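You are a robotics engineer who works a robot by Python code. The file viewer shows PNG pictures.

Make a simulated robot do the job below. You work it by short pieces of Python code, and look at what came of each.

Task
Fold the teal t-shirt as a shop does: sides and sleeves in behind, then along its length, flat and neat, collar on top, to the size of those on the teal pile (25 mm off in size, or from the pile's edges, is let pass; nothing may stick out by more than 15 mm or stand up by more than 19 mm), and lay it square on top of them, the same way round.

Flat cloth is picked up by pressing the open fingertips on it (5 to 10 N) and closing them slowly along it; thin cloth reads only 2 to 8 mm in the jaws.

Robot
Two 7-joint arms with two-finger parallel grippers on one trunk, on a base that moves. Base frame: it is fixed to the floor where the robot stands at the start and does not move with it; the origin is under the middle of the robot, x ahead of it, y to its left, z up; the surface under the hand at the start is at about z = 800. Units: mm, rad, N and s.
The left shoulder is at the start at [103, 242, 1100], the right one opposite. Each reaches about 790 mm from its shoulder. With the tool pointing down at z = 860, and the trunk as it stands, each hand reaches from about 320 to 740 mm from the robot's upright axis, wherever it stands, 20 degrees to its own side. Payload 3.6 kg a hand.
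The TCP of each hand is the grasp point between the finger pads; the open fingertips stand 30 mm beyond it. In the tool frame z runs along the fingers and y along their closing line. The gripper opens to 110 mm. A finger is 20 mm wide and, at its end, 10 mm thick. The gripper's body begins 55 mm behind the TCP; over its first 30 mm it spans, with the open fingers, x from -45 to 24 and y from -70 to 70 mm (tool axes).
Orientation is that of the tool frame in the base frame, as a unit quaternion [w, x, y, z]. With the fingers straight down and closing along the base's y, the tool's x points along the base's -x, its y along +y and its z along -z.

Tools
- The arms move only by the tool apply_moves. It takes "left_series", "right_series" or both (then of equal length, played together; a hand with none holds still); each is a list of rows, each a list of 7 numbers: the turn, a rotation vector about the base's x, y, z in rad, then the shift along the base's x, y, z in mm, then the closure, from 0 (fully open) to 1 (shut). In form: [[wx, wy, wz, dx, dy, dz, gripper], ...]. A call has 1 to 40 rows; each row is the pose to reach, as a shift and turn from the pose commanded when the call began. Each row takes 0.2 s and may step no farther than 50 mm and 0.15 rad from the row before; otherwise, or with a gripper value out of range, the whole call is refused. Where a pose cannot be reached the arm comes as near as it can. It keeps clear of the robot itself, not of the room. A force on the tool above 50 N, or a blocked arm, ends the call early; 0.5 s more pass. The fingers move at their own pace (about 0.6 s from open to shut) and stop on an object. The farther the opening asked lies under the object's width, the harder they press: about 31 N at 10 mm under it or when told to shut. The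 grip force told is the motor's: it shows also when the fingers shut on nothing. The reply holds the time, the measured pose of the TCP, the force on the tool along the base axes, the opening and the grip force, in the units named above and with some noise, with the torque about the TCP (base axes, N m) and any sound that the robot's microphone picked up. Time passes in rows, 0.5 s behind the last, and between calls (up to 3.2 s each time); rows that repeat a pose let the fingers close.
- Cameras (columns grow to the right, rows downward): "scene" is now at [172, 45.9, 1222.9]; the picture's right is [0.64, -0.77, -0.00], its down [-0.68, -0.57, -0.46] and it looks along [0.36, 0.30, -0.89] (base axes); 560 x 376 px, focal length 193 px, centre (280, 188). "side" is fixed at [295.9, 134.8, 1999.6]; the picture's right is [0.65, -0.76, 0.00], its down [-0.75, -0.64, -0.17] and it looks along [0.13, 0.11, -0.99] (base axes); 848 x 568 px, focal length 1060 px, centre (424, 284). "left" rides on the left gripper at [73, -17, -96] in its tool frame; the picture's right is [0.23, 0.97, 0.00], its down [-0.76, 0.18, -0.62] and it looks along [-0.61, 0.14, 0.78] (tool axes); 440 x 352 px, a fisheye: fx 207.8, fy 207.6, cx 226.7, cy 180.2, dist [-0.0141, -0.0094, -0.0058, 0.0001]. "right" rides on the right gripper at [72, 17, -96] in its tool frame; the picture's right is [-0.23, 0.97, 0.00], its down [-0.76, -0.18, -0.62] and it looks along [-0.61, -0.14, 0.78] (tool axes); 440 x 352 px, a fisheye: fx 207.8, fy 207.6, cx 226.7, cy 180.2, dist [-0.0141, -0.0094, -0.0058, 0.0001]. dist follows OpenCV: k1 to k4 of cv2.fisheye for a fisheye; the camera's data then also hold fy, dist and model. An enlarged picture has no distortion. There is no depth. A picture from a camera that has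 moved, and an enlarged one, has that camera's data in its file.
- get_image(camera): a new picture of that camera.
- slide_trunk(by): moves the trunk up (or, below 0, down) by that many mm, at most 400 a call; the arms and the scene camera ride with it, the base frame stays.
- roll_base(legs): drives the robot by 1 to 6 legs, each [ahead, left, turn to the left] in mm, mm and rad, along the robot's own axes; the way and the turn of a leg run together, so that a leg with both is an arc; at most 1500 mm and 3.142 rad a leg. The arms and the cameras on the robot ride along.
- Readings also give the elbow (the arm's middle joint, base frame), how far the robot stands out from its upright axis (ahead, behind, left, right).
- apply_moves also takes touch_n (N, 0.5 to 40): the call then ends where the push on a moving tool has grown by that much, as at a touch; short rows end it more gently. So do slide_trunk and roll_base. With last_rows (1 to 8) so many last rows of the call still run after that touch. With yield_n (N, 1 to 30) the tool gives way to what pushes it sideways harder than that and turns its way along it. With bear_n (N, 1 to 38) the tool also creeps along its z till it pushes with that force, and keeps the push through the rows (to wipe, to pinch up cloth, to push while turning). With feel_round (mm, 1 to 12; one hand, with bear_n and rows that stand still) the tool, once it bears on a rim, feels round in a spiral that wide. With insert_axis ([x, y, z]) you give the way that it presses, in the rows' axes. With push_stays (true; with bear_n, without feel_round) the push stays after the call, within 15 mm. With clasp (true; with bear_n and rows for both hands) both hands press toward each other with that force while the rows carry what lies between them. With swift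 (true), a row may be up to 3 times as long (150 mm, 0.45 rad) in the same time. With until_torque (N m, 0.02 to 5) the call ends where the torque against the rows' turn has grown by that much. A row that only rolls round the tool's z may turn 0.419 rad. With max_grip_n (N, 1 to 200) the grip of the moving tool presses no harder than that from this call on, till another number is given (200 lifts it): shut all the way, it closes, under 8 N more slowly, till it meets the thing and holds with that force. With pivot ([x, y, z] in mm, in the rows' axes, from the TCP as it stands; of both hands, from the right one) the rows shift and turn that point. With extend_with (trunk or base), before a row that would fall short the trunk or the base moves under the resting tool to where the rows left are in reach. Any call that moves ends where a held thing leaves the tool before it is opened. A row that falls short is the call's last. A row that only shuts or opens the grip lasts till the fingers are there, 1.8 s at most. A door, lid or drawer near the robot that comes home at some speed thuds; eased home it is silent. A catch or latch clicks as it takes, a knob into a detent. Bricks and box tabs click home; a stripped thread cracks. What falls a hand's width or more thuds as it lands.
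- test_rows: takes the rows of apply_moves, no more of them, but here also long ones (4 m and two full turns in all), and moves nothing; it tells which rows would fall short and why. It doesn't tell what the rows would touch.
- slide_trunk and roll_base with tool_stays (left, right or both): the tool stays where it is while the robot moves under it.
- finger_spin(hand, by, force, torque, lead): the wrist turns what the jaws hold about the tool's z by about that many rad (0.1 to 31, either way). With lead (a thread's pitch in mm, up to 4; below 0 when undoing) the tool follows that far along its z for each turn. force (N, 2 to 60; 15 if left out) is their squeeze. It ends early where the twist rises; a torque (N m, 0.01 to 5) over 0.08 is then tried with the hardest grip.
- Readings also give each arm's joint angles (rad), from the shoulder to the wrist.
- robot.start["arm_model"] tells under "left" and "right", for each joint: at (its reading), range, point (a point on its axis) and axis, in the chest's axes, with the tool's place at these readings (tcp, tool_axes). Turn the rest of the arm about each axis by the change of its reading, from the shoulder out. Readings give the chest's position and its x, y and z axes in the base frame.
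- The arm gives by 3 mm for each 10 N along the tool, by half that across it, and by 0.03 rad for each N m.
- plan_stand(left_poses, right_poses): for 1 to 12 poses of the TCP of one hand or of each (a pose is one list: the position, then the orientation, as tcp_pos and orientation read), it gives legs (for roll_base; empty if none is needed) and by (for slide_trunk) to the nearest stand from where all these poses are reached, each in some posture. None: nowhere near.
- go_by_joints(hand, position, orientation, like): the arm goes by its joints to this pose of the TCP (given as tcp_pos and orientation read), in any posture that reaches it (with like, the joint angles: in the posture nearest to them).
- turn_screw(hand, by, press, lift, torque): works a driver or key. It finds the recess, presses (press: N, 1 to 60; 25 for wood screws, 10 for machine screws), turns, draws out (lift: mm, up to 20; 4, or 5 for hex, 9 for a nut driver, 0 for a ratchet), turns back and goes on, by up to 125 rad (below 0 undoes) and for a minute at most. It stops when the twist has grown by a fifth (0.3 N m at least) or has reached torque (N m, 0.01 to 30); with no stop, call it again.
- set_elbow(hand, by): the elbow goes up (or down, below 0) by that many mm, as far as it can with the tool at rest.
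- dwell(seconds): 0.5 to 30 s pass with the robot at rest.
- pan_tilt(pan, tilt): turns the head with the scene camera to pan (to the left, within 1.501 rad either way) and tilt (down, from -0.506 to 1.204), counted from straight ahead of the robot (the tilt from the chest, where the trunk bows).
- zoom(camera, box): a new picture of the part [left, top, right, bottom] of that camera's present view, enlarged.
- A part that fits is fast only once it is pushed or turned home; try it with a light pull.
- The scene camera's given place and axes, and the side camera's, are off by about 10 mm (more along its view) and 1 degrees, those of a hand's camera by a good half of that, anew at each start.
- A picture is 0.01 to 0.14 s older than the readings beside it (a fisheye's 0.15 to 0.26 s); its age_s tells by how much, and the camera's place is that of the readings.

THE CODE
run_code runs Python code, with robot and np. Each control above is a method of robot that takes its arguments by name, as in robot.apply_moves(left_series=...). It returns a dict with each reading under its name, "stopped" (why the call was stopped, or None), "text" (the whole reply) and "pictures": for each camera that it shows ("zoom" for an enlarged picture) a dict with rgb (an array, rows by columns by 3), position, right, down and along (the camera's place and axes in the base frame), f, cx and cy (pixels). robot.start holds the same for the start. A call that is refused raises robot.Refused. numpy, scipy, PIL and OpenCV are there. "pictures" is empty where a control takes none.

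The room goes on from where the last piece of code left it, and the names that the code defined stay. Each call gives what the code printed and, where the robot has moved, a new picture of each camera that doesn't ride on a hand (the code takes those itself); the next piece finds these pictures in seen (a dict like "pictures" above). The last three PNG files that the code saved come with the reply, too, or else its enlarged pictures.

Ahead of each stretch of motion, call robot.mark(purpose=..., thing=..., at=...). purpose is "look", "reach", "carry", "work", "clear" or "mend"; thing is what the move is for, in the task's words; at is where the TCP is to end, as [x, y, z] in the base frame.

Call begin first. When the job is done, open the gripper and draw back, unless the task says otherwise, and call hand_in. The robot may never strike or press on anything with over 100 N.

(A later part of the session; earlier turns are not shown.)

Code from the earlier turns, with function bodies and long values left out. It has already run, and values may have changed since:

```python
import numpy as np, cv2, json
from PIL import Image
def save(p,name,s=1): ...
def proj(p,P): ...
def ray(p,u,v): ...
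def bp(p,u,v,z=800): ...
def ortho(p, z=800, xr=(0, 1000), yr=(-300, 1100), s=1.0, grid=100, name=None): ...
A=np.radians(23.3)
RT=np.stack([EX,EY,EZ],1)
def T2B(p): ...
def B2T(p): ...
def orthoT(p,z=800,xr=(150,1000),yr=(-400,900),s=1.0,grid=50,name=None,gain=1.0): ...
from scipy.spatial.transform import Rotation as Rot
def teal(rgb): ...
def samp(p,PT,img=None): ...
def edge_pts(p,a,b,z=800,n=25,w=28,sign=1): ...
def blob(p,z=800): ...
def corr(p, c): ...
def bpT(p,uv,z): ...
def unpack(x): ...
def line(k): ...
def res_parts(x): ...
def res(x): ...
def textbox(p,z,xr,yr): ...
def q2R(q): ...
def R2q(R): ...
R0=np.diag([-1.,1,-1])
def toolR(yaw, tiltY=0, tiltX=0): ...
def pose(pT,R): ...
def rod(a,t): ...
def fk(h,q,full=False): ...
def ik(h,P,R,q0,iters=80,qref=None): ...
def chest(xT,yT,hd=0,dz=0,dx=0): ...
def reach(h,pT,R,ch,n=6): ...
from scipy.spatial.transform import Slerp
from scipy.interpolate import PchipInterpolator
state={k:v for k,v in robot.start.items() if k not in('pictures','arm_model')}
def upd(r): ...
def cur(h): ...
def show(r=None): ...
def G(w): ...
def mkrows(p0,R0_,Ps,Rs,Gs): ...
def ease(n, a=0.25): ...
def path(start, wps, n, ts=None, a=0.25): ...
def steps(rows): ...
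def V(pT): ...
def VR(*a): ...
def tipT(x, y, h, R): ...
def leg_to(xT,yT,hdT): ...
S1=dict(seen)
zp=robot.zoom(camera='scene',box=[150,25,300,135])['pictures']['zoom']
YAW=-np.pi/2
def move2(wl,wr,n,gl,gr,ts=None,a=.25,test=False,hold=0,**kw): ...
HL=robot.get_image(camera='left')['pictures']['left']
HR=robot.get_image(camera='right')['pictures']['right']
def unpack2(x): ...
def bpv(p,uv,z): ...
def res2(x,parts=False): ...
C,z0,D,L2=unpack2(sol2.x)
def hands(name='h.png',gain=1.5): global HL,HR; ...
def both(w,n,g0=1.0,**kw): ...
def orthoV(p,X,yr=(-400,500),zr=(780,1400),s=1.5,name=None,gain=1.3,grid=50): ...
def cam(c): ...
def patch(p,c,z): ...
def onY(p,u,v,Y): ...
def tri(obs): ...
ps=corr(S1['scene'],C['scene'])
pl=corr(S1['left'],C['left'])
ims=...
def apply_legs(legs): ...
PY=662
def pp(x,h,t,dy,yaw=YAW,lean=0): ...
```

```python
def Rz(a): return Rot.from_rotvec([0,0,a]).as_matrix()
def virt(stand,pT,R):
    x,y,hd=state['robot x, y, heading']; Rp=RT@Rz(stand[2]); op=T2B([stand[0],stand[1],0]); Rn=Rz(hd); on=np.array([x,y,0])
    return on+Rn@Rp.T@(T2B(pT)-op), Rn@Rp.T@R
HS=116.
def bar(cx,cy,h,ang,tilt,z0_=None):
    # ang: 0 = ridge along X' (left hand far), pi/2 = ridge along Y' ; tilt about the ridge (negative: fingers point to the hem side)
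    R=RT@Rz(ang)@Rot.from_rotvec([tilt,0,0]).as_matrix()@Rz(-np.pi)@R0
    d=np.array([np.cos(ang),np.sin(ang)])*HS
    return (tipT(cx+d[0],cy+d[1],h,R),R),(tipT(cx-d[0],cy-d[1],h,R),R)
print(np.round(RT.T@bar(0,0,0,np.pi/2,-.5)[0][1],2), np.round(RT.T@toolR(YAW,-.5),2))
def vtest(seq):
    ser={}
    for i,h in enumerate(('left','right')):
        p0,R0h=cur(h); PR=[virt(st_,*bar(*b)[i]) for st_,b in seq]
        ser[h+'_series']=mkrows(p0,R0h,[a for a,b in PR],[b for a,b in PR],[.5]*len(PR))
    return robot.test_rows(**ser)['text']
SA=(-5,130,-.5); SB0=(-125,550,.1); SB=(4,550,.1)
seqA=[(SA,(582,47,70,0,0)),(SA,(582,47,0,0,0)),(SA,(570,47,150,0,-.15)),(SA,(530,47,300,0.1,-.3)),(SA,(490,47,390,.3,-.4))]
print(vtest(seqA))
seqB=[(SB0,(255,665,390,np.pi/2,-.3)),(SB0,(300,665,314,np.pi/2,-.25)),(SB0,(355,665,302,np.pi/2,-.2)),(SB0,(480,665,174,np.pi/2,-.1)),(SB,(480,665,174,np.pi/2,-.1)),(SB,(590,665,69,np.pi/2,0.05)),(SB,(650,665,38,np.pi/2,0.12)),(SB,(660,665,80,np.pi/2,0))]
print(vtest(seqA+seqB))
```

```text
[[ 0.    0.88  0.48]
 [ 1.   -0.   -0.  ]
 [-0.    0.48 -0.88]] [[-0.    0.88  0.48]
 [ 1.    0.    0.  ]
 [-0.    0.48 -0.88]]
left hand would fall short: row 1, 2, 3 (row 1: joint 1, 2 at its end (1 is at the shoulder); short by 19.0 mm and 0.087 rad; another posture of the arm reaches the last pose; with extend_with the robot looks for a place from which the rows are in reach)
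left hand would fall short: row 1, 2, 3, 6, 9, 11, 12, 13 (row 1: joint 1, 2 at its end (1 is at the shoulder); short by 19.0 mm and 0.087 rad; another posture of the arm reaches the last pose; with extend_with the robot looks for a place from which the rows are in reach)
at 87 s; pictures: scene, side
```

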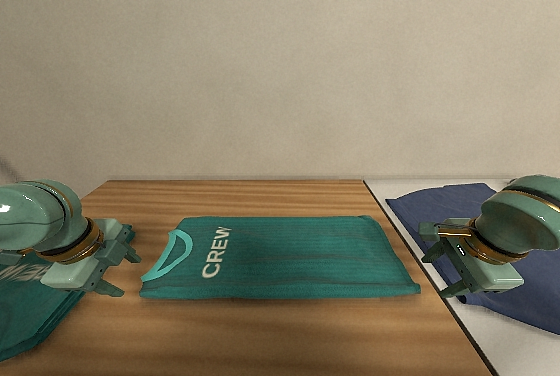

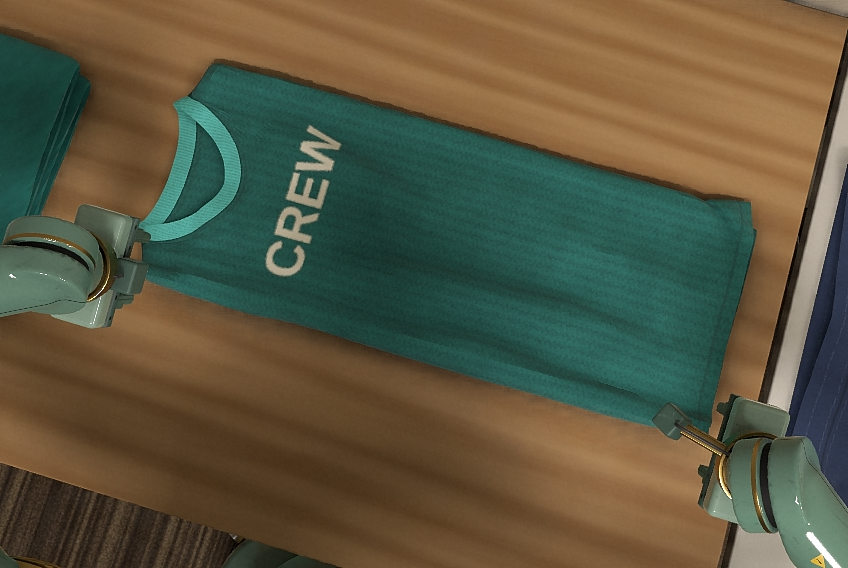

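```python
qr=np.array(state['right_joint angles']); print(fk('right',qr)[0],fk('left',qr)[0]); print(np.round(fk('right',qr)[1],2),np.round(fk('left',qr)[1],2))
def track(h,q,seq,n=8):
    i=0 if h=='left' else 1; out=[]; prev=None
    for st_,b in seq:
        pc,Rc=chest(st_[0],st_[1],st_[2],dx=-1.5); pT,R=bar(*b)[i]; P=Rc.T@(T2B(pT)-pc); Rr=Rc.T@R
        p0,R0_=fk(h,q); sl=Slerp([0,1],Rot.from_matrix([R0_,Rr]))
        for s in np.linspace(0,1,n+1)[1:]: q,ep,er=ik(h,p0+(P-p0)*s,sl(s).as_matrix(),q)
        el=B2T(Rc@fk(h,q,True)[2][3]+pc)
        out.append(q); print(h,b[:3],round(ep,1),np.round(q,2).tolist(),np.round(el))
    return out
for q0 in ([2.0,1.0,-1.9,1.6,-2.0,1.6,-2.0],[2.0,1.0,-1.9,1.6,2.0,-1.4,-1.5]):
    track('left',np.array(q0),seqA+seqB); print()
track('right',qr,seqA+seqB);
```

```text
[ 382.18067023 -322.30234528 -100.89816063] [ 382.05044536  322.02413174 -100.81991783]
[[ 0.    0.91  0.42]
 [ 1.   -0.    0.01]
 [ 0.01  0.42 -0.91]] [[ 0.   -0.91  0.42]
 [-1.   -0.   -0.  ]
 [ 0.01 -0.42 -0.91]]
left (582, 47, 70) 0.0 [1.86, 0.51, -1.73, 1.0, -2.02, 1.8, 0.42] [ 513.  269. 1112.]
left (582, 47, 0) 0.0 [1.72, 0.49, -1.71, 0.95, -2.03, 1.66, 0.46] [ 512.  262. 1073.]
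left (570, 47, 150) 0.0 [1.97, 0.64, -1.64, 1.16, -1.96, 1.84, 0.44] [ 511.  309. 1143.]
left (530, 47, 300) 0.0 [2.23, 0.74, -1.58, 1.29, -1.9, 2.02, 0.55] [ 491.  348. 1204.]
left (490, 47, 390) 0.0 [2.41, 0.81, -1.51, 1.42, -1.9, 2.12, 0.81] [ 469.  381. 1236.]
left (255, 665, 390) 0.0 [2.6, 0.81, -1.43, 1.96, -1.9, 2.35, 1.86] [  93. 1022. 1273.]
left (300, 665, 314) 0.0 [2.39, 0.82, -1.47, 2.01, -1.97, 2.18, 1.95] [ 125. 1026. 1233.]
left (355, 665, 302) 0.0 [2.34, 0.72, -1.55, 1.8, -2.0, 2.15, 1.83] [ 151. 1006. 1230.]
left (480, 665, 174) 0.0 [2.03, 0.48, -1.64, 1.3, -2.08, 1.93, 1.66] [ 223.  947. 1163.]
left (480, 665, 174) 0.0 [2.05, 0.77, -1.57, 1.94, -2.08, 1.98, 1.99] [ 298. 1020. 1160.]
left (590, 665, 69) 0.0 [1.84, 0.46, -1.67, 1.26, -2.08, 1.87, 1.67] [ 361.  942. 1108.]
left (650, 665, 38) 0.0 [1.77, 0.1, -1.72, 0.49, -2.05, 1.93, 1.23] [ 393.  835. 1084.]
left (660, 665, 80) 0.0 [1.84, 0.23, -1.68, 0.77, -2.06, 1.85, 1.41] [ 386.  875. 1110.]

left (582, 47, 70) 0.0 [1.91, 0.51, -1.84, 1.0, 2.3, -1.73, -1.64] [ 512.  267. 1123.]
left (582, 47, 0) 0.0 [1.8, 0.48, -1.88, 0.95, 2.22, -1.56, -1.73] [ 512.  258. 1090.]
left (570, 47, 150) 0.0 [2.02, 0.63, -1.74, 1.16, 2.38, -1.78, -1.58] [ 509.  309. 1154.]
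left (530, 47, 300) 0.0 [2.2, 0.74, -1.52, 1.29, 2.58, -2.05, -1.22] [ 493.  347. 1199.]
left (490, 47, 390) 0.0 [2.36, 0.81, -1.44, 1.42, 2.69, -2.17, -0.84] [ 473.  378. 1229.]
left (255, 665, 390) 11.8 [2.94, 0.8, -1.85, 1.97, 2.83, -2.0, 0.12] [  40. 1014. 1312.]
left (300, 665, 314) 0.0 [2.91, 0.73, -2.11, 2.01, 2.68, -1.67, -0.1] [  59. 1002. 1315.]
left (355, 665, 302) 0.0 [2.85, 0.58, -2.24, 1.8, 2.7, -1.58, -0.31] [  90.  968. 1327.]
left (480, 665, 174) 0.0 [2.43, 0.3, -2.39, 1.29, 2.69, -1.39, -0.65] [ 203.  900. 1261.]
left (480, 665, 174) 0.0 [2.72, 0.5, -2.46, 1.94, 2.51, -1.2, -0.41] [ 257.  953. 1311.]
left (590, 665, 69) 0.0 [2.23, 0.27, -2.43, 1.26, 2.67, -1.34, -0.68] [ 362.  894. 1207.]
left (650, 665, 38) 0.0 [1.88, 0.05, -2.26, 0.49, 2.8, -1.75, -0.8] [ 394.  825. 1106.]
left (660, 665, 80) 0.0 [2.06, 0.13, -2.35, 0.77, 2.76, -1.54, -0.79] [ 385.  851. 1160.]

right (582, 47, 70) 0.0 [1.79, -0.27, -1.58, 1.2, -2.19, 1.89, 0.36] [ 280. -174. 1095.]
right (582, 47, 0) 0.0 [1.65, -0.28, -1.66, 1.16, -2.23, 1.77, 0.41] [ 277. -170. 1054.]
right (570, 47, 150) 0.0 [2.02, -0.34, -1.58, 1.16, -2.15, 2.1, 0.28] [ 276. -148. 1161.]
right (530, 47, 300) 0.0 [2.48, -0.34, -1.59, 1.12, -1.97, 2.35, -0.04] [ 228. -124. 1277.]
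right (490, 47, 390) 0.0 [2.74, -0.24, -1.6, 1.16, -1.93, 2.47, -0.4] [ 174. -125. 1337.]
right (255, 665, 390) 0.0 [2.57, 0.31, -1.34, 1.78, -1.91, 2.33, -0.74] [ 224.  274. 1316.]
right (300, 665, 314) 0.0 [2.35, 0.34, -1.39, 1.86, -2.0, 2.21, -0.68] [ 264.  268. 1263.]
right (355, 665, 302) 0.0 [2.31, 0.34, -1.47, 1.69, -2.03, 2.18, -0.85] [ 273.  271. 1249.]
right (480, 665, 174) 0.0 [2.01, 0.24, -1.59, 1.26, -2.13, 1.98, -1.1] [ 308.  303. 1163.]
right (480, 665, 174) 0.0 [2.01, 0.37, -1.51, 1.84, -2.13, 2.03, -0.68] [ 432.  262. 1164.]
right (590, 665, 69) 0.0 [1.8, 0.24, -1.6, 1.23, -2.13, 1.9, -1.09] [ 443.  306. 1098.]
right (650, 665, 38) 0.0 [1.74, -0.04, -1.63, 0.54, -2.1, 1.93, -1.52] [ 435.  391. 1080.]
right (660, 665, 80) 0.0 [1.82, 0.06, -1.62, 0.78, -2.12, 1.88, -1.36] [ 441.  360. 1105.]
at 87 s; pictures: none, as the robot has not moved
```

```python
# probe: poses that fit best from a stand turned to the right
for st_ in ((4,190,-.524),(4,265,-.524),(4,265,-.785)):
    Rp=RT@Rz(st_[2]); op=T2B([st_[0],st_[1],0]); Rr=Rp@R0
    Lp=[[*map(float,op+Rp@np.array(v)),*map(float,R2q(Rr))] for v in((590,330,860),(380,560,860))]; Rq=[[*map(float,op+Rp@np.array(v)),*map(float,R2q(Rr))] for v in((590,-330,860),(380,-560,860))]
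    r=robot.plan_stand(left_poses=Lp,right_poses=Rq); print(st_,r['by'],apply_legs(r['legs']) if r['legs'] is not None else None)
SA=(0,215,-.55)
seqA=[(SA,(582,47,90,0,0)),(SA,(582,47,0,0,0)),(SA,(565,47,150,0,-.1)),(SA,(510,47,300,0.2,-.2)),(SA,(440,20,390,.6,-.3)),(SA,(390,0,390,.92,-.3))]
ql=track('left',np.array([2.0,1.0,-1.9,1.6,-2.0,1.6,0.4]),seqA); track('right',qr,seqA);
q0=np.array(state['left_joint angles']); pc,Rc=chest(*SA,dx=-1.5)
for s in np.linspace(0,1,11):
    P,Rt=fk('left',q0+(ql[0]-q0)*s); P=Rc@P+pc; Rt=Rc@Rt
    pts=[P+Rt@np.array(v) for v in((0,38,30),(0,-38,30),(90,-17,-90),(-45,70,-55),(-45,-70,-55))]
    print(np.round(B2T(P)),np.round(B2T(Rt[:,2]),2),round(min(p[2] for p in pts)))
```

```text
(4, 190, -0.524) 0.0 (array([ 5., 40.]), np.float64(-0.52))
(4, 265, -0.524) 0.0 (array([  5., 115.]), np.float64(-0.52))
(4, 265, -0.785) 0.0 (array([  5., 115.]), np.float64(-0.52))
left (582, 47, 90) 0.0 [1.92, 0.31, -1.86, 0.74, -1.87, 1.79, 0.4] [ 509.  265. 1128.]
left (582, 47, 0) 0.0 [1.75, 0.28, -1.84, 0.67, -1.86, 1.62, 0.44] [ 506.  256. 1076.]
left (565, 47, 150) 0.0 [2.04, 0.43, -1.82, 0.96, -1.83, 1.79, 0.5] [ 515.  306. 1162.]
left (510, 47, 300) 0.0 [2.34, 0.57, -1.77, 1.24, -1.79, 1.97, 0.78] [ 496.  364. 1237.]
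left (440, 20, 390) 0.0 [2.54, 0.63, -1.64, 1.53, -1.84, 2.09, 1.39] [ 469.  400. 1280.]
left (390, 0, 390) 0.0 [2.6, 0.6, -1.56, 1.75, -1.86, 2.18, 1.92] [ 457.  397. 1296.]
right (582, 47, 90) 0.0 [1.84, -0.11, -1.58, 1.3, -2.15, 1.91, 0.24] [ 256. -152. 1110.]
right (582, 47, 0) 0.0 [1.67, -0.12, -1.67, 1.26, -2.21, 1.75, 0.3] [ 254. -147. 1058.]
right (565, 47, 150) 0.0 [2.0, -0.13, -1.58, 1.35, -2.12, 2.05, 0.23] [ 253. -143. 1160.]
right (510, 47, 300) 0.0 [2.39, -0.02, -1.54, 1.43, -1.96, 2.26, -0.1] [ 200. -150. 1274.]
right (440, 20, 390) 0.0 [2.61, 0.25, -1.53, 1.59, -1.93, 2.34, -0.64] [ 118. -197. 1325.]
right (390, 0, 390) 0.0 [2.57, 0.46, -1.47, 1.75, -1.93, 2.28, -0.95] [  79. -250. 1306.]
[539. 264. 918.] [ 0.17 -0.1  -0.98] 882
[646. 284. 948.] [ 0.47 -0.32 -0.82] 903
[723. 317. 971.] [ 0.69 -0.44 -0.57] 927
[767. 329. 974.] [ 0.78 -0.54 -0.33] 935
[783. 300. 960.] [ 0.73 -0.66 -0.14] 908
[772. 229. 938.] [ 0.56 -0.83 -0.04] 878
[734. 138. 913.] [ 0.26 -0.96 -0.06] 860
[683.  60. 886.] [-0.08 -0.97 -0.23] 845
[648.  19. 861.] [-0.31 -0.78 -0.54] 815
[654.  20. 861.] [-0.28 -0.42 -0.86] 818
[698.  47. 921.] [-0. -0. -1.] 891
at 87 s; pictures: scene, side
```

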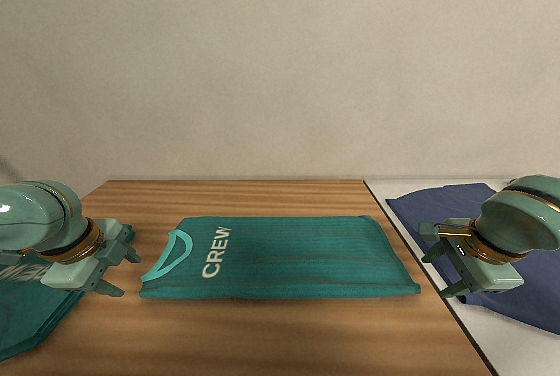

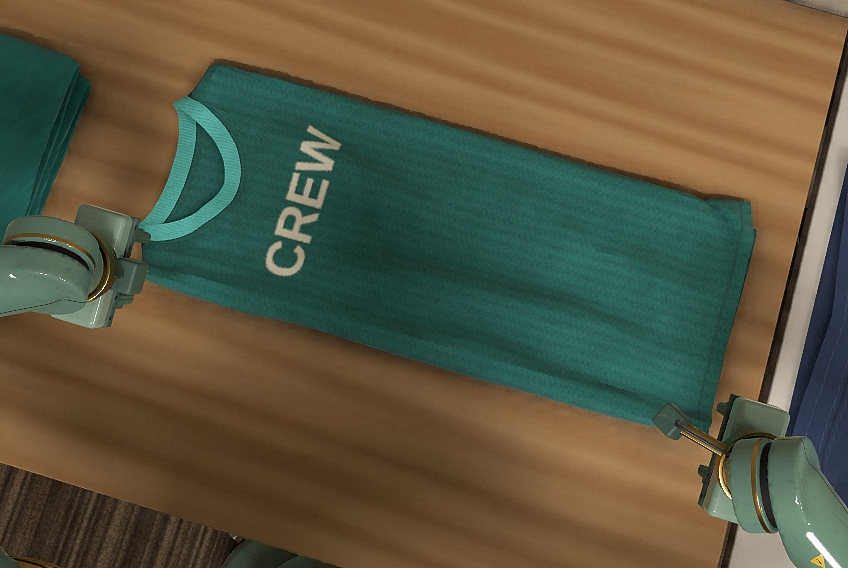

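```python
SA=(3,190,-.55)
(pl_,Rl_),(pr_,Rr_)=bar(582,47,0,0,0)
robot.mark(purpose='reach',thing='teal t-shirt: both edges at half its length',at=[float(v) for v in T2B(pl_)])
lg=leg_to(*SA); print(lg)
r=robot.roll_base(legs=[lg]); show(r); print(B2T([*state['robot x, y, heading'][:2],0]), state['robot x, y, heading'][2]-A, r['stands out'])
if r['stopped'] is None:
    hb=bar(582,47,150,0,0); ql=track('left',np.array([2.0,1.0,-1.9,1.6,-2.0,1.6,0.4]),[(SA,(582,47,150,0,0))])[0]
    ps_=pose(*hb[0])
    try:
        r=robot.go_by_joints(hand='left',position=ps_[:3],orientation=ps_[3:],like=[float(v) for v in ql]); show(r)
    except robot.Refused as e: print('refused',e)
```

```text
[-42.74393337694077, 145.55316702607465, -0.5513382842853212]
stopped: None
left T [542.7 242.5 919.8] z-axis [ 0.17 -0.1  -0.98] y-axis [ 0.84 -0.51  0.2 ] F(T) [-0.2  0.4  0. ] w 56.2 gf 0.1 q [-0.34, 2.05, 0.41, 2.28, 1.91, -1.22, -0.26]
right T [ 206.7 -308.8  919.9] z-axis [ 0.17 -0.1  -0.98] y-axis [ 0.84 -0.51  0.2 ] F(T) [-0.3 -0.3  0. ] w 56.6 gf 0.0 q [2.02, 1.34, -1.79, 2.28, -2.22, 1.69, -1.12]
base [-76.3, 175.6, -0.141] chest [10.2, 165.5, 1106.1] t 88.5
[ -0.61966865 191.45930641   0.        ] -0.5476617157146788 [480.0, 330.0, 590.0, 600.0]
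left (582, 47, 150) 0.0 [2.05, 0.4, -1.88, 0.87, -1.87, 1.9, 0.37] [ 515.  271. 1165.]
stopped: None
left T [698.4  46.9 980.8] z-axis [-0.01  0.   -1.  ] y-axis [ 0. -1. -0.] F(T) [-0.2  0.5  0.1] w 56.2 gf 0.1 q [2.04, 0.38, -1.88, 0.85, -1.87, 1.9, 0.36]
right T [ 206.9 -308.5  919.8] z-axis [ 0.17 -0.1  -0.98] y-axis [ 0.84 -0.51  0.2 ] F(T) [-0.3 -0.3 -0.1] w 56.6 gf 0.1 q [2.02, 1.34, -1.79, 2.28, -2.22, 1.69, -1.12]
base [-76.3, 175.6, -0.141] chest [10.3, 165.7, 1106.1] t 93.2
at 93 s; pictures: scene, side
```

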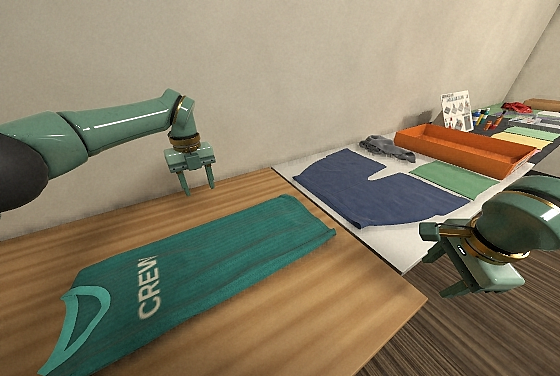

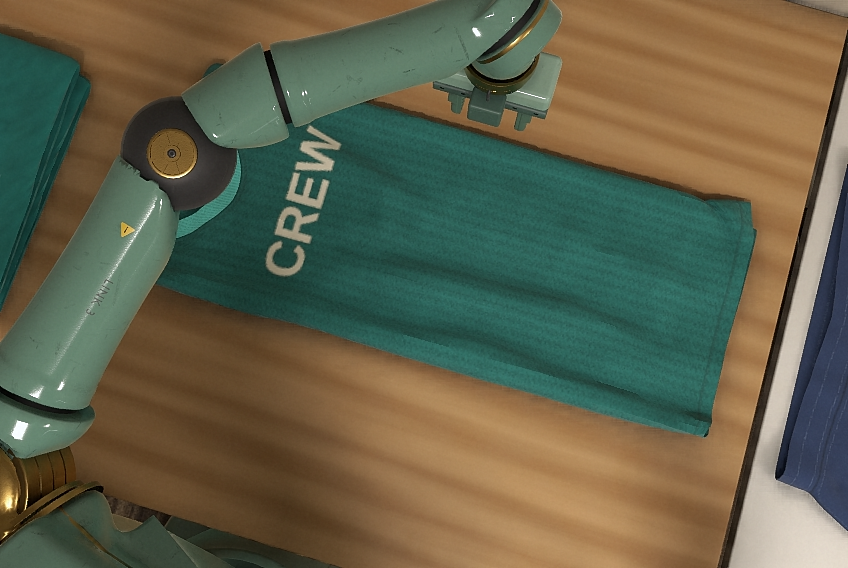

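```python
x,y,hd=state['robot x, y, heading']; SA=(*B2T([x,y,0])[:2],hd-A)
seqA=[(SA,(582,47,50,0,0)),(SA,(582,47,0,0,0)),(SA,(565,47,150,0,-.1)),(SA,(510,40,300,0.2,-.2)),(SA,(440,10,390,.6,-.3)),(SA,(385,-20,390,.92,-.3))]
print(vtest(seqA)); txt=vtest(seqA+seqB); print(txt)
WO2=60
hb=bar(582,47,50,0,0)
wl=[(hb[0][0],hb[0][1],G(WO2))]; wr=[(hb[1][0],hb[1][1],G(WO2))]
ser=move2(wl,wr,16,G(56),G(56),test=True)
if 'every row' in robot.test_rows(**ser)['text']:
    r=move2(wl,wr,16,G(56),G(56)); hands()
    a=orthoT(corr(HL,C['left']),z=810,xr=(400,800),yr=(-320,450),s=1.1,gain=1.3); b=orthoT(corr(HR,C['right']),z=810,xr=(400,800),yr=(-320,450),s=1.1,gain=1.3)
    Image.fromarray(np.hstack([a,b])).save('a.png')
```

```text
every row is in reach
every row is in reach
left max step (np.float64(7.6), np.float64(0.0))
right max step (np.float64(33.6), np.float64(0.079))
every row is in reach
left max step (np.float64(7.6), np.float64(0.0))
right max step (np.float64(33.6), np.float64(0.079))
stopped: None
left T [698.2  47.3 880.7] z-axis [ 0. -0. -1.] y-axis [-0. -1.  0.] F(T) [-0.1  0.2  0.2] w 59.3 gf 0.1 q [1.86, 0.41, -1.84, 0.9, -1.89, 1.69, 0.49]
right T [465.9  47.  881.1] z-axis [-0.  0. -1.] y-axis [ 0. -1. -0.] F(T) [-0.1 -0.1 -0.1] w 59.7 gf 0.1 q [1.72, -0.15, -1.57, 1.29, -2.26, 1.9, 0.29]
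base [-76.3, 175.6, -0.141] chest [10.2, 166.0, 1106.1] t 96.9
at 97 s; pictures: scene, side, h.png, a.png
```

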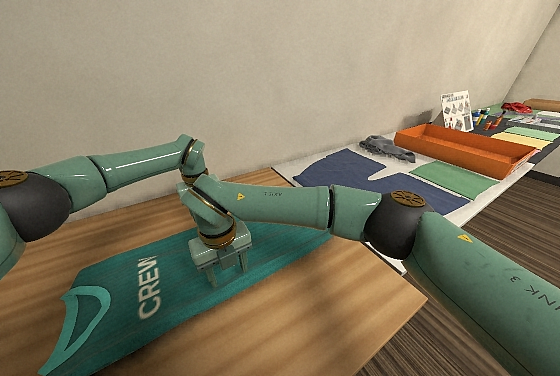

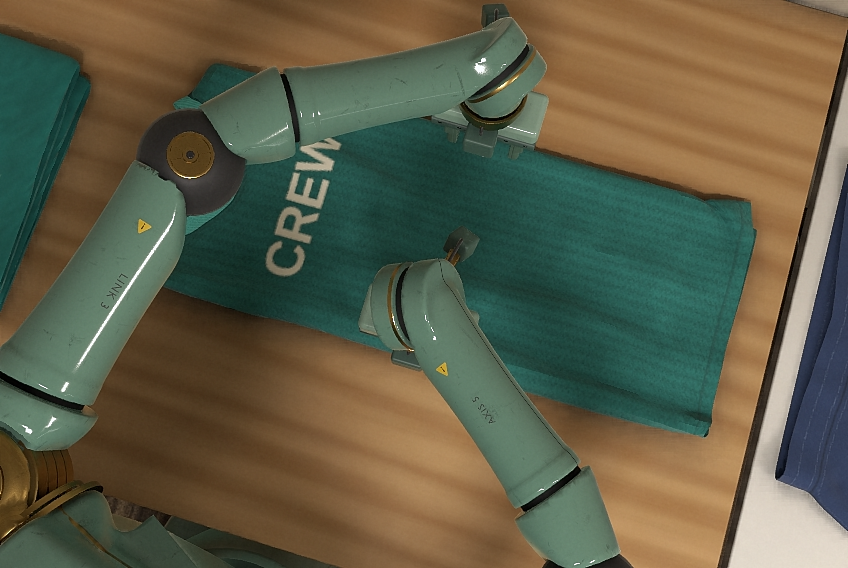

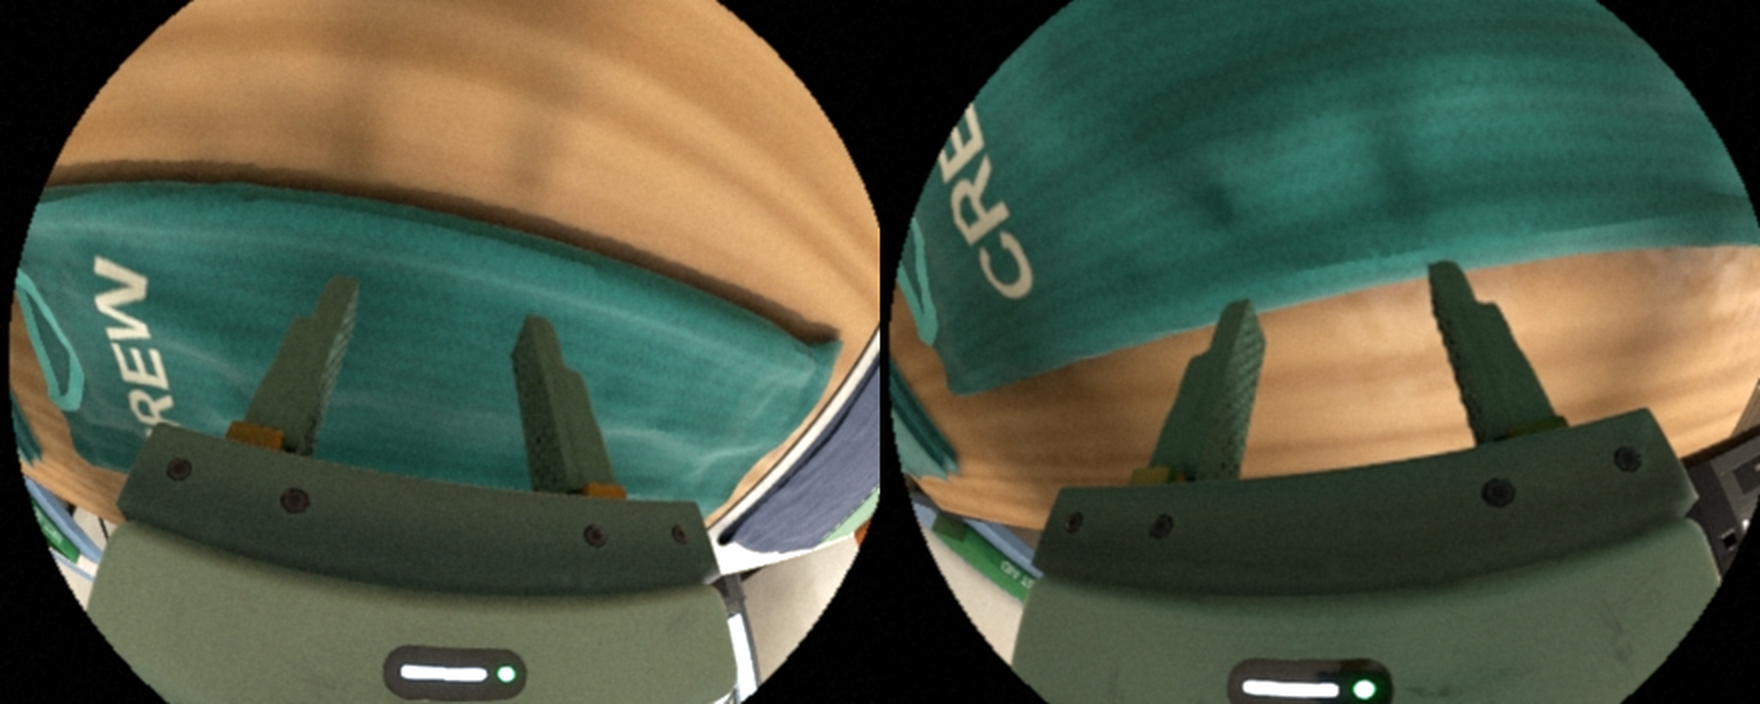

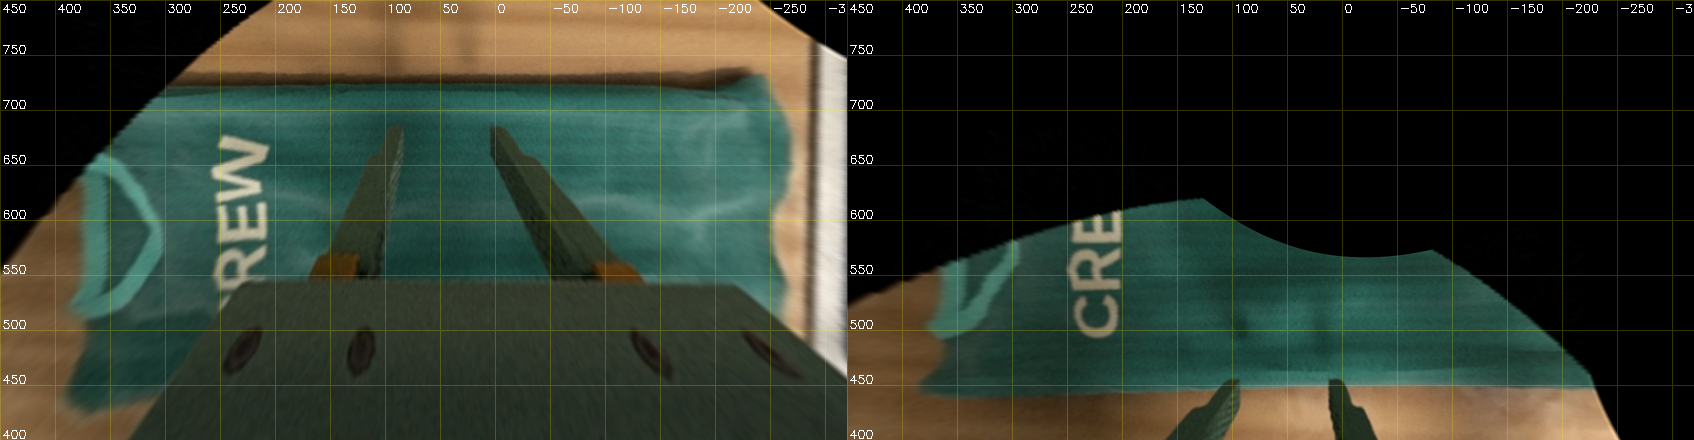

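```python
hb=bar(585.5,47,10,0,0)
r=move2([(hb[0][0],hb[0][1],G(WO2))],[(hb[1][0],hb[1][1],G(WO2))],4,G(WO2),G(WO2))
robot.mark(purpose='work',thing='teal t-shirt: pinch it across at half its length',at=[float(v) for v in T2B(bar(585.5,47,0,0,0)[0][0])])
still=[[0,0,0,0,0,0,G(WO2)]]*6
r=robot.apply_moves(left_series=still,right_series=still,bear_n=8); show(r)
if min(state['left_ft_force'][2],state['right_ft_force'][2])>5:
    rows=[[0,0,0,0,0,0,G(w)] for w in (53,46,39,32,25,18,0,0)]
    r=robot.apply_moves(left_series=rows,right_series=rows,bear_n=8); show(r)
hands(); save(robot.zoom(camera='scene',box=[30,190,350,376])['pictures']['zoom'],'s.png',2.5)
```

```text
left max step (np.float64(12.1), np.float64(0.001))
right max step (np.float64(12.2), np.float64(0.001))
stopped: None
left T [701.4  47.3 841.3] z-axis [-0. -0. -1.] y-axis [ 0. -1.  0.] F(T) [-0.2  0.4  0.3] w 59.3 gf 0.1 q [1.78, 0.38, -1.83, 0.83, -1.89, 1.62, 0.5]
right T [469.2  46.2 840.7] z-axis [ 0.   -0.01 -1.  ] y-axis [-0.01 -1.    0.01] F(T) [ 0.2 -0.1  1.3] w 59.7 gf 0.1 q [1.64, -0.16, -1.61, 1.25, -2.3, 1.83, 0.31]
base [-76.3, 175.6, -0.141] chest [10.2, 165.9, 1106.1] t 98.7
stopped: None
left T [700.8  47.2 830.4] z-axis [ 0. -0. -1.] y-axis [ 0. -1.  0.] F(T) [-0.4  1.4  7.5] w 59.3 gf 0.0 q [1.76, 0.37, -1.83, 0.81, -1.89, 1.6, 0.5]
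right T [469.2  46.8 832.9] z-axis [ 0.01 -0.01 -1.  ] y-axis [-0.01 -1.    0.01] F(T) [-0.4 -1.4  8.3] w 59.3 gf 0.1 q [1.63, -0.17, -1.62, 1.24, -2.3, 1.81, 0.31]
base [-76.3, 175.6, -0.141] chest [9.0, 165.8, 1106.3] t 100.2
stopped: None
left T [700.5  46.1 830.7] z-axis [ 0.  0. -1.] y-axis [-0. -1. -0.] F(T) [-0.8  0.8  8.2] w 6.6 gf 21.0 q [1.76, 0.37, -1.83, 0.81, -1.89, 1.6, 0.5]
right T [468.3  47.3 833. ] z-axis [ 0.01 -0.   -1.  ] y-axis [-0. -1.  0.] F(T) [ 1.  -0.7  7.4] w 5.1 gf 31.2 q [1.63, -0.17, -1.62, 1.25, -2.3, 1.81, 0.31]
base [-76.3, 175.6, -0.141] chest [8.7, 165.7, 1106.1] t 103.7
at 104 s; pictures: scene, side, h.png, s.png
```

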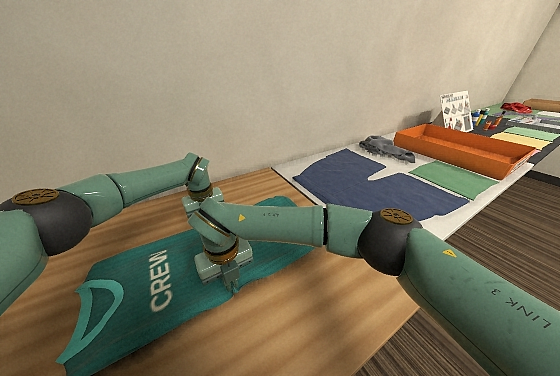

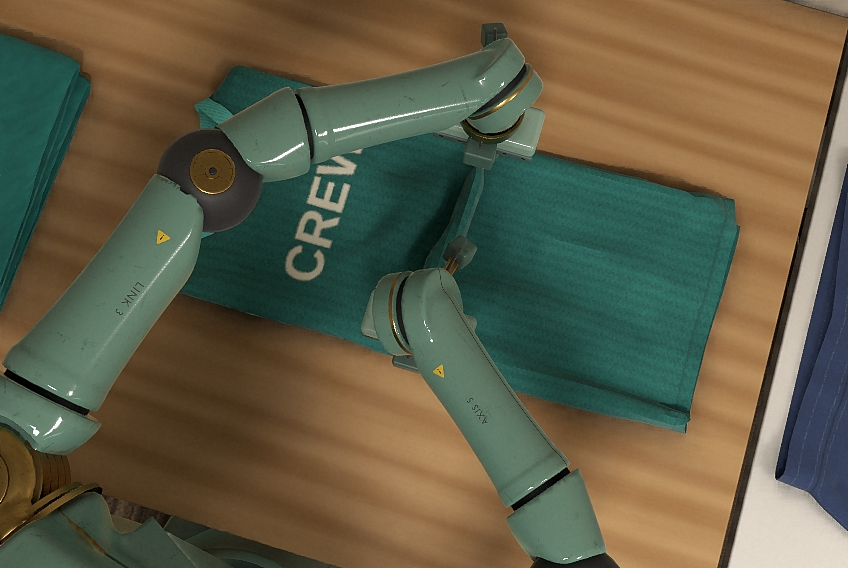

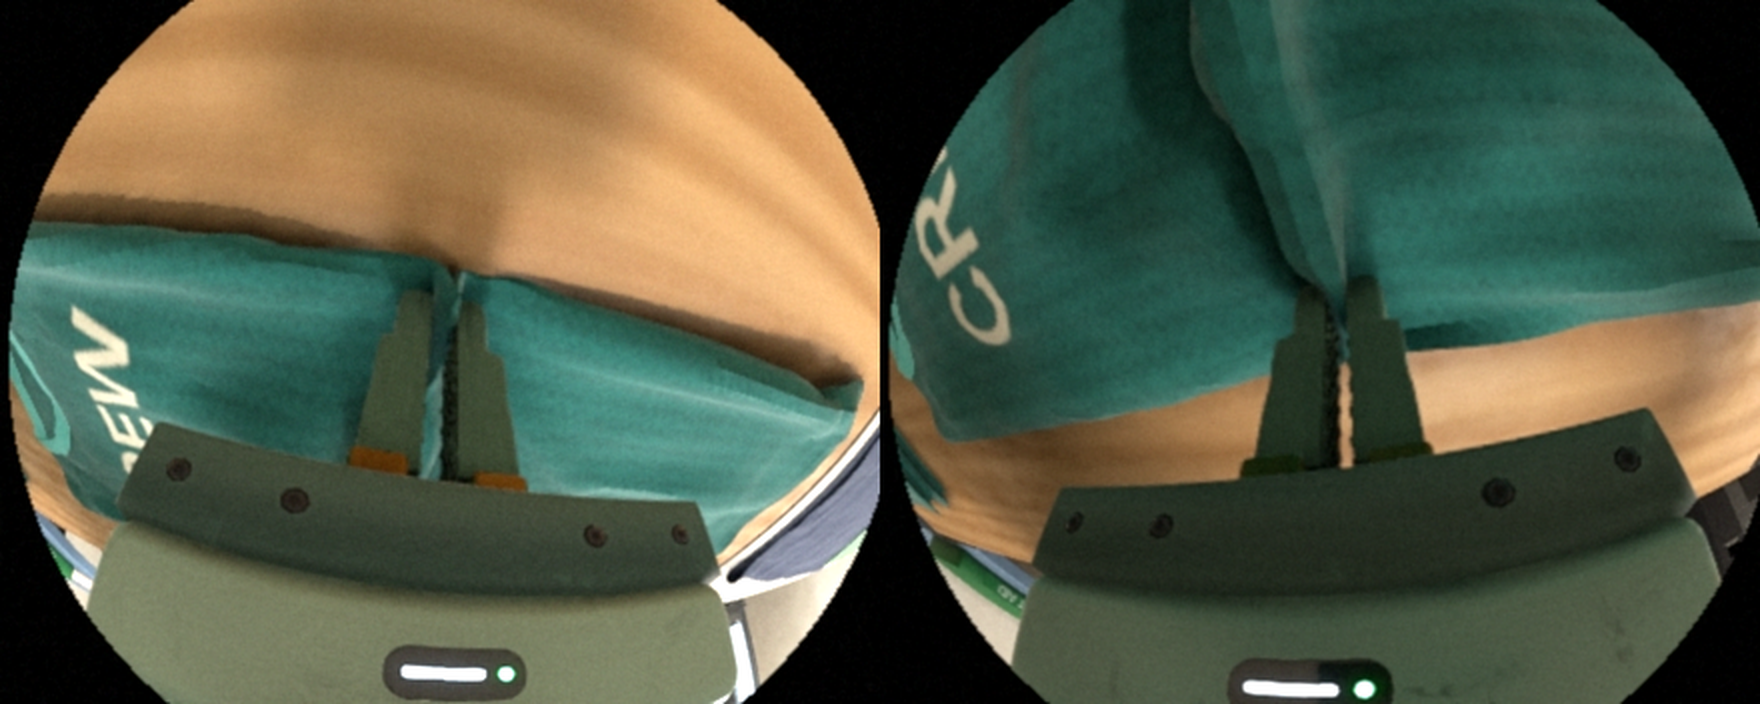

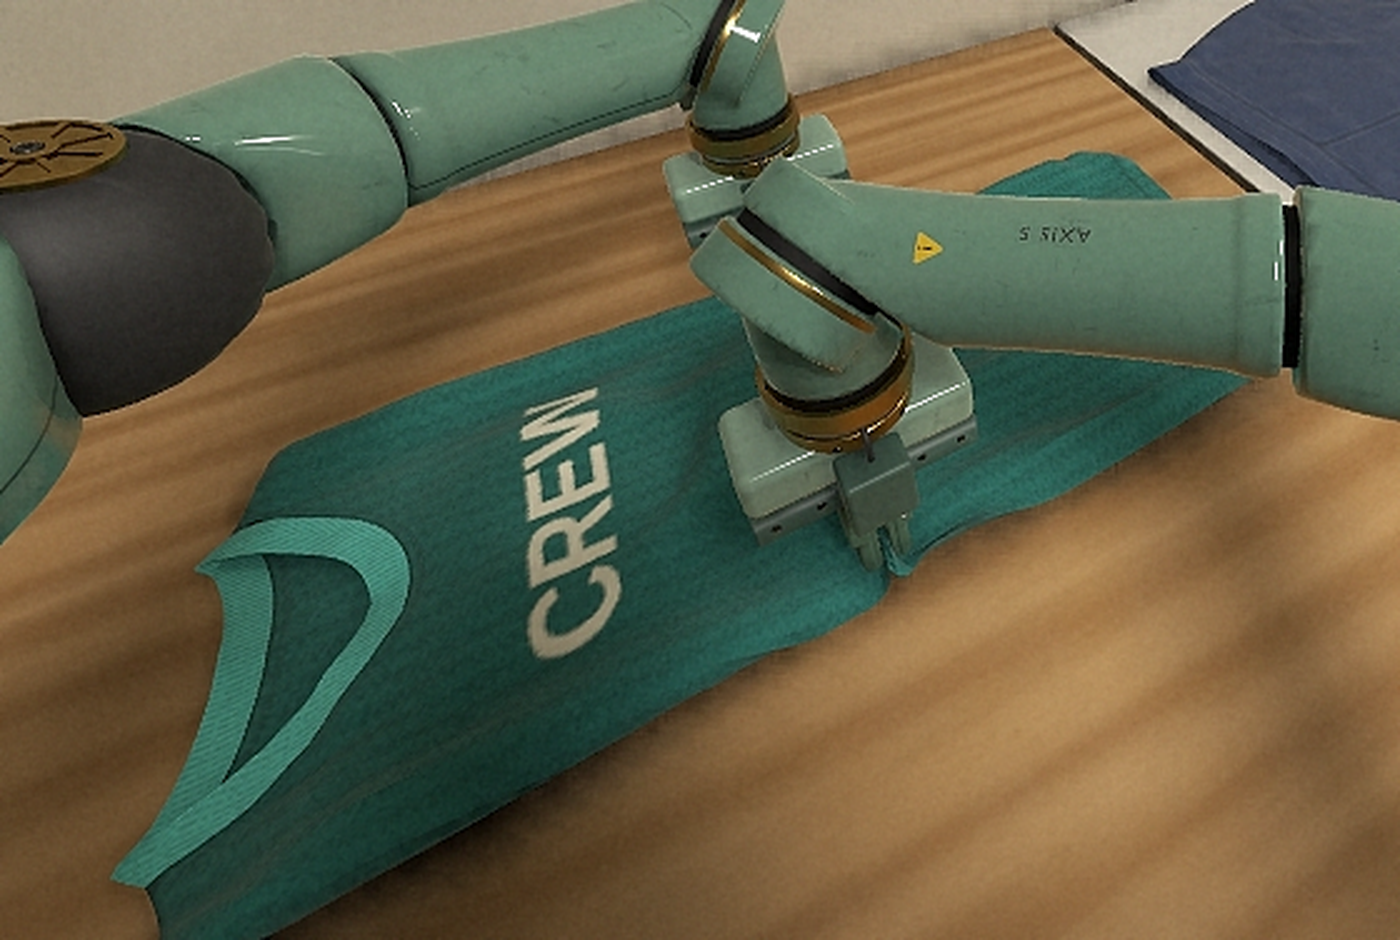

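```python
show()
save(robot.zoom(camera='scene',box=[195,255,275,315])['pictures']['zoom'],'a.png',2)
save(robot.zoom(camera='left',box=[170,105,280,205])['pictures']['zoom'],'b.png',2)
orthoT(cam('side'),z=808,gain=1.3,xr=(400,800),yr=(-350,450),s=1.8,name='c.png');
```

```text
left T [700.5  46.1 830.7] z-axis [ 0.  0. -1.] y-axis [-0. -1. -0.] F(T) [-0.8  0.8  8.2] w 6.6 gf 21.0 q [1.76, 0.37, -1.83, 0.81, -1.89, 1.6, 0.5]
right T [468.3  47.3 833. ] z-axis [ 0.01 -0.   -1.  ] y-axis [-0. -1.  0.] F(T) [ 1.  -0.7  7.4] w 5.1 gf 31.2 q [1.63, -0.17, -1.62, 1.25, -2.3, 1.81, 0.31]
base [-76.3, 175.6, -0.141] chest [8.7, 165.7, 1106.1] t 103.7
at 104 s; pictures: a.png, b.png, c.png
```

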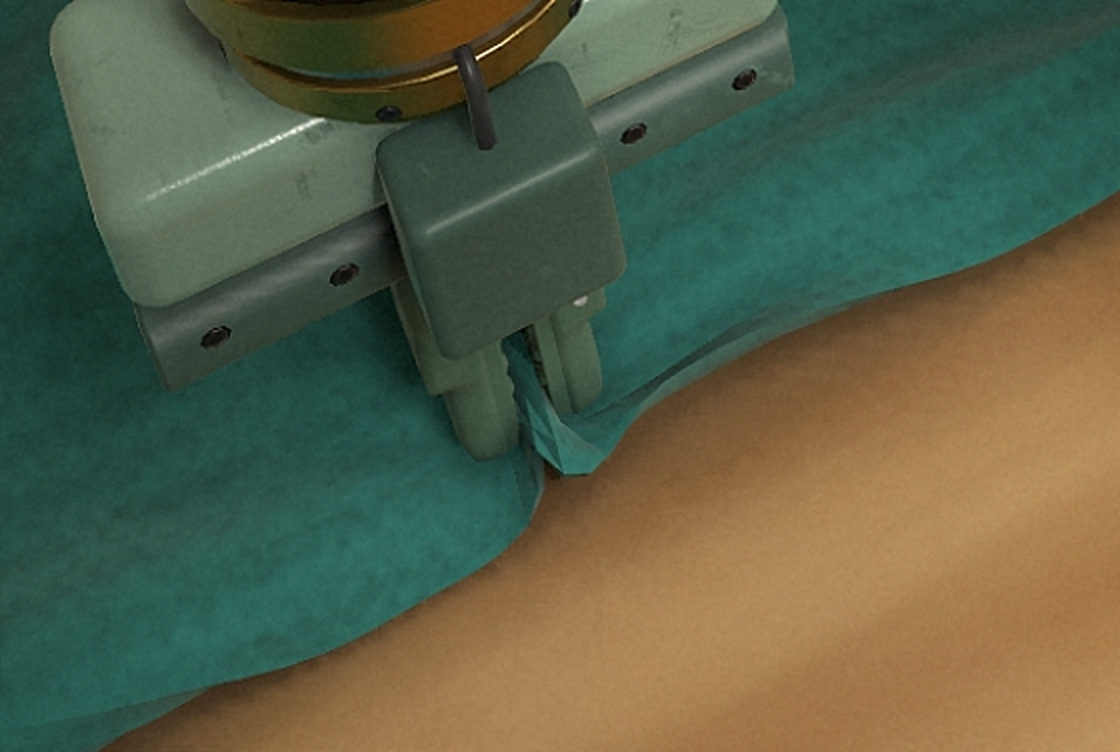

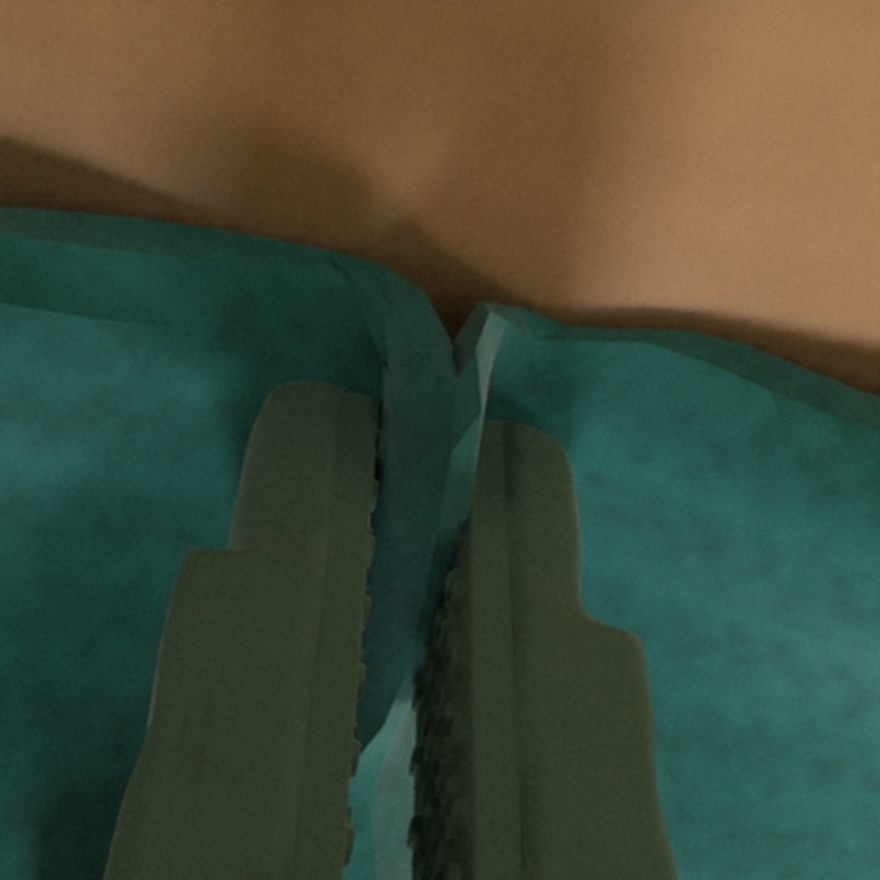

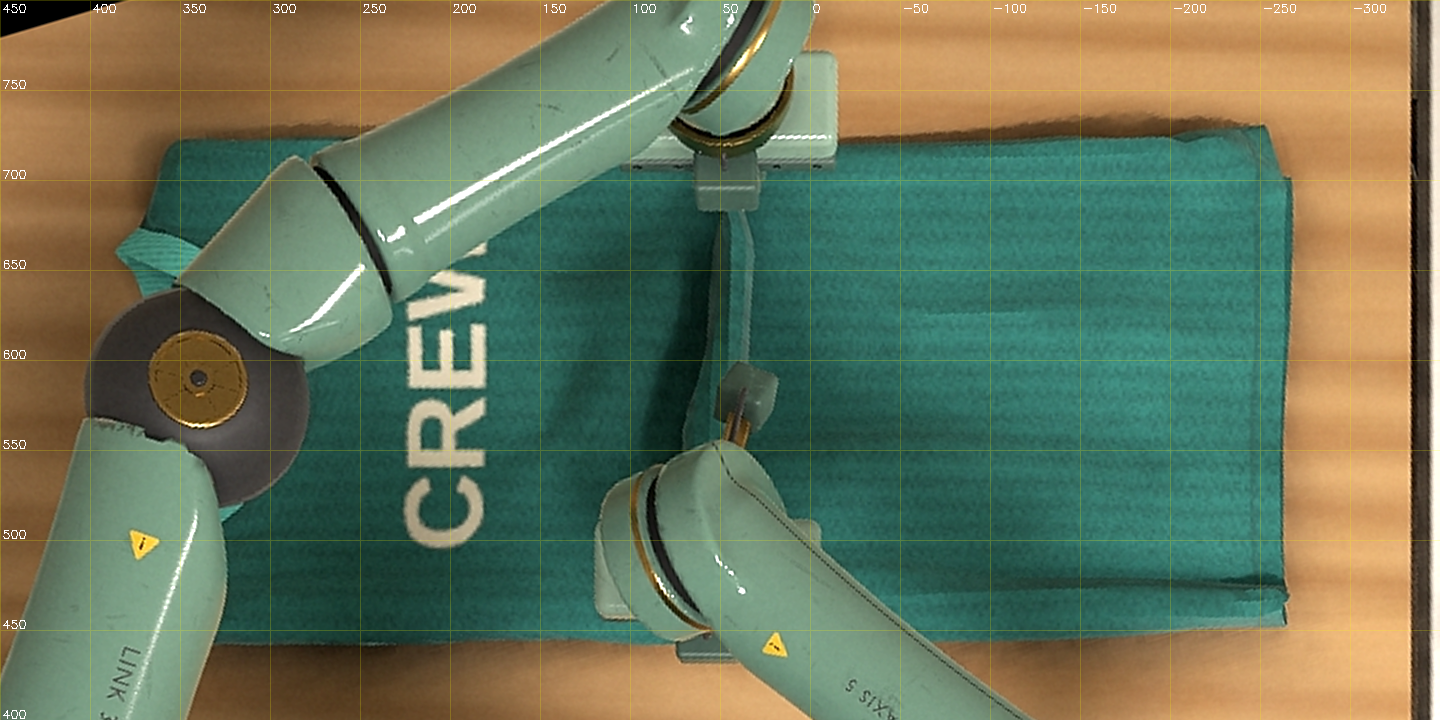

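```python
def barmove(b0,bs,n,g0=1.0,gs=None,test=False,a=.25,ts=None,**kw):
    # rigid two-hand path through bar parameters (cx,cy,h,ang,tilt)
    B=np.array([b0]+list(bs),float); g=np.array([g0]+list(gs if gs is not None else [g0]*len(bs)))
    if ts is None:
        d=np.sqrt((np.diff(B[:,:3],axis=0)**2).sum(1)+(200*np.diff(B[:,3]))**2+(100*np.diff(B[:,4]))**2); ts=np.r_[0,np.cumsum(d)]/d.sum()
    s=np.clip(ease(n,a),0,1); Bs=PchipInterpolator(ts,B)(s) if len(B)>2 else B[0]+s[:,None]*(B[1]-B[0]); Gs=np.interp(s,ts,g); ser={}
    for i,h in enumerate(('left','right')):
        p0,R0h=cur(h); PR=[bar(*b)[i] for b in Bs]
        ser[h+'_series']=mkrows(p0,R0h,[T2B(a_) for a_,_ in PR],[b_ for _,b_ in PR],Gs); print(h,'max step',steps(ser[h+'_series']))
    t=robot.test_rows(**ser)['text']; print(t)
    if test or 'every row' not in t: return None
    r=robot.apply_moves(**ser,**kw); show(r); return r
robot.mark(purpose='work',thing='teal t-shirt: lift it by the middle to fold it along its length',at=[float(v) for v in T2B(bar(385,-20,390,.92,-.3)[0][0])])
r=barmove((584.5,47,1,0,0),[(580,47,170,0,0)],12)
hands(); save(robot.get_image(camera='scene')['pictures']['scene'],'s.png',2.5)
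```

```text
left max step (np.float64(17.1), np.float64(0.005))
right max step (np.float64(17.1), np.float64(0.009))
every row is in reach
stopped: None
left T [696.2  48.4 996.8] z-axis [ 0.  0. -1.] y-axis [ 0.01 -1.   -0.  ] F(T) [ 0.   0.  -0.4] w 6.6 gf 20.1 q [2.08, 0.39, -1.88, 0.86, -1.87, 1.92, 0.37]
right T [465.2  46.4 997.8] z-axis [-0. -0. -1.] y-axis [ 0. -1.  0.] F(T) [ 0.1 -0.2 -0.5] w 5.1 gf 31.5 q [1.98, -0.16, -1.5, 1.26, -2.11, 2.06, 0.19]
base [-76.3, 175.6, -0.141] chest [10.1, 166.3, 1106.0] t 106.4
at 107 s; pictures: scene, side, h.png, s.png
```

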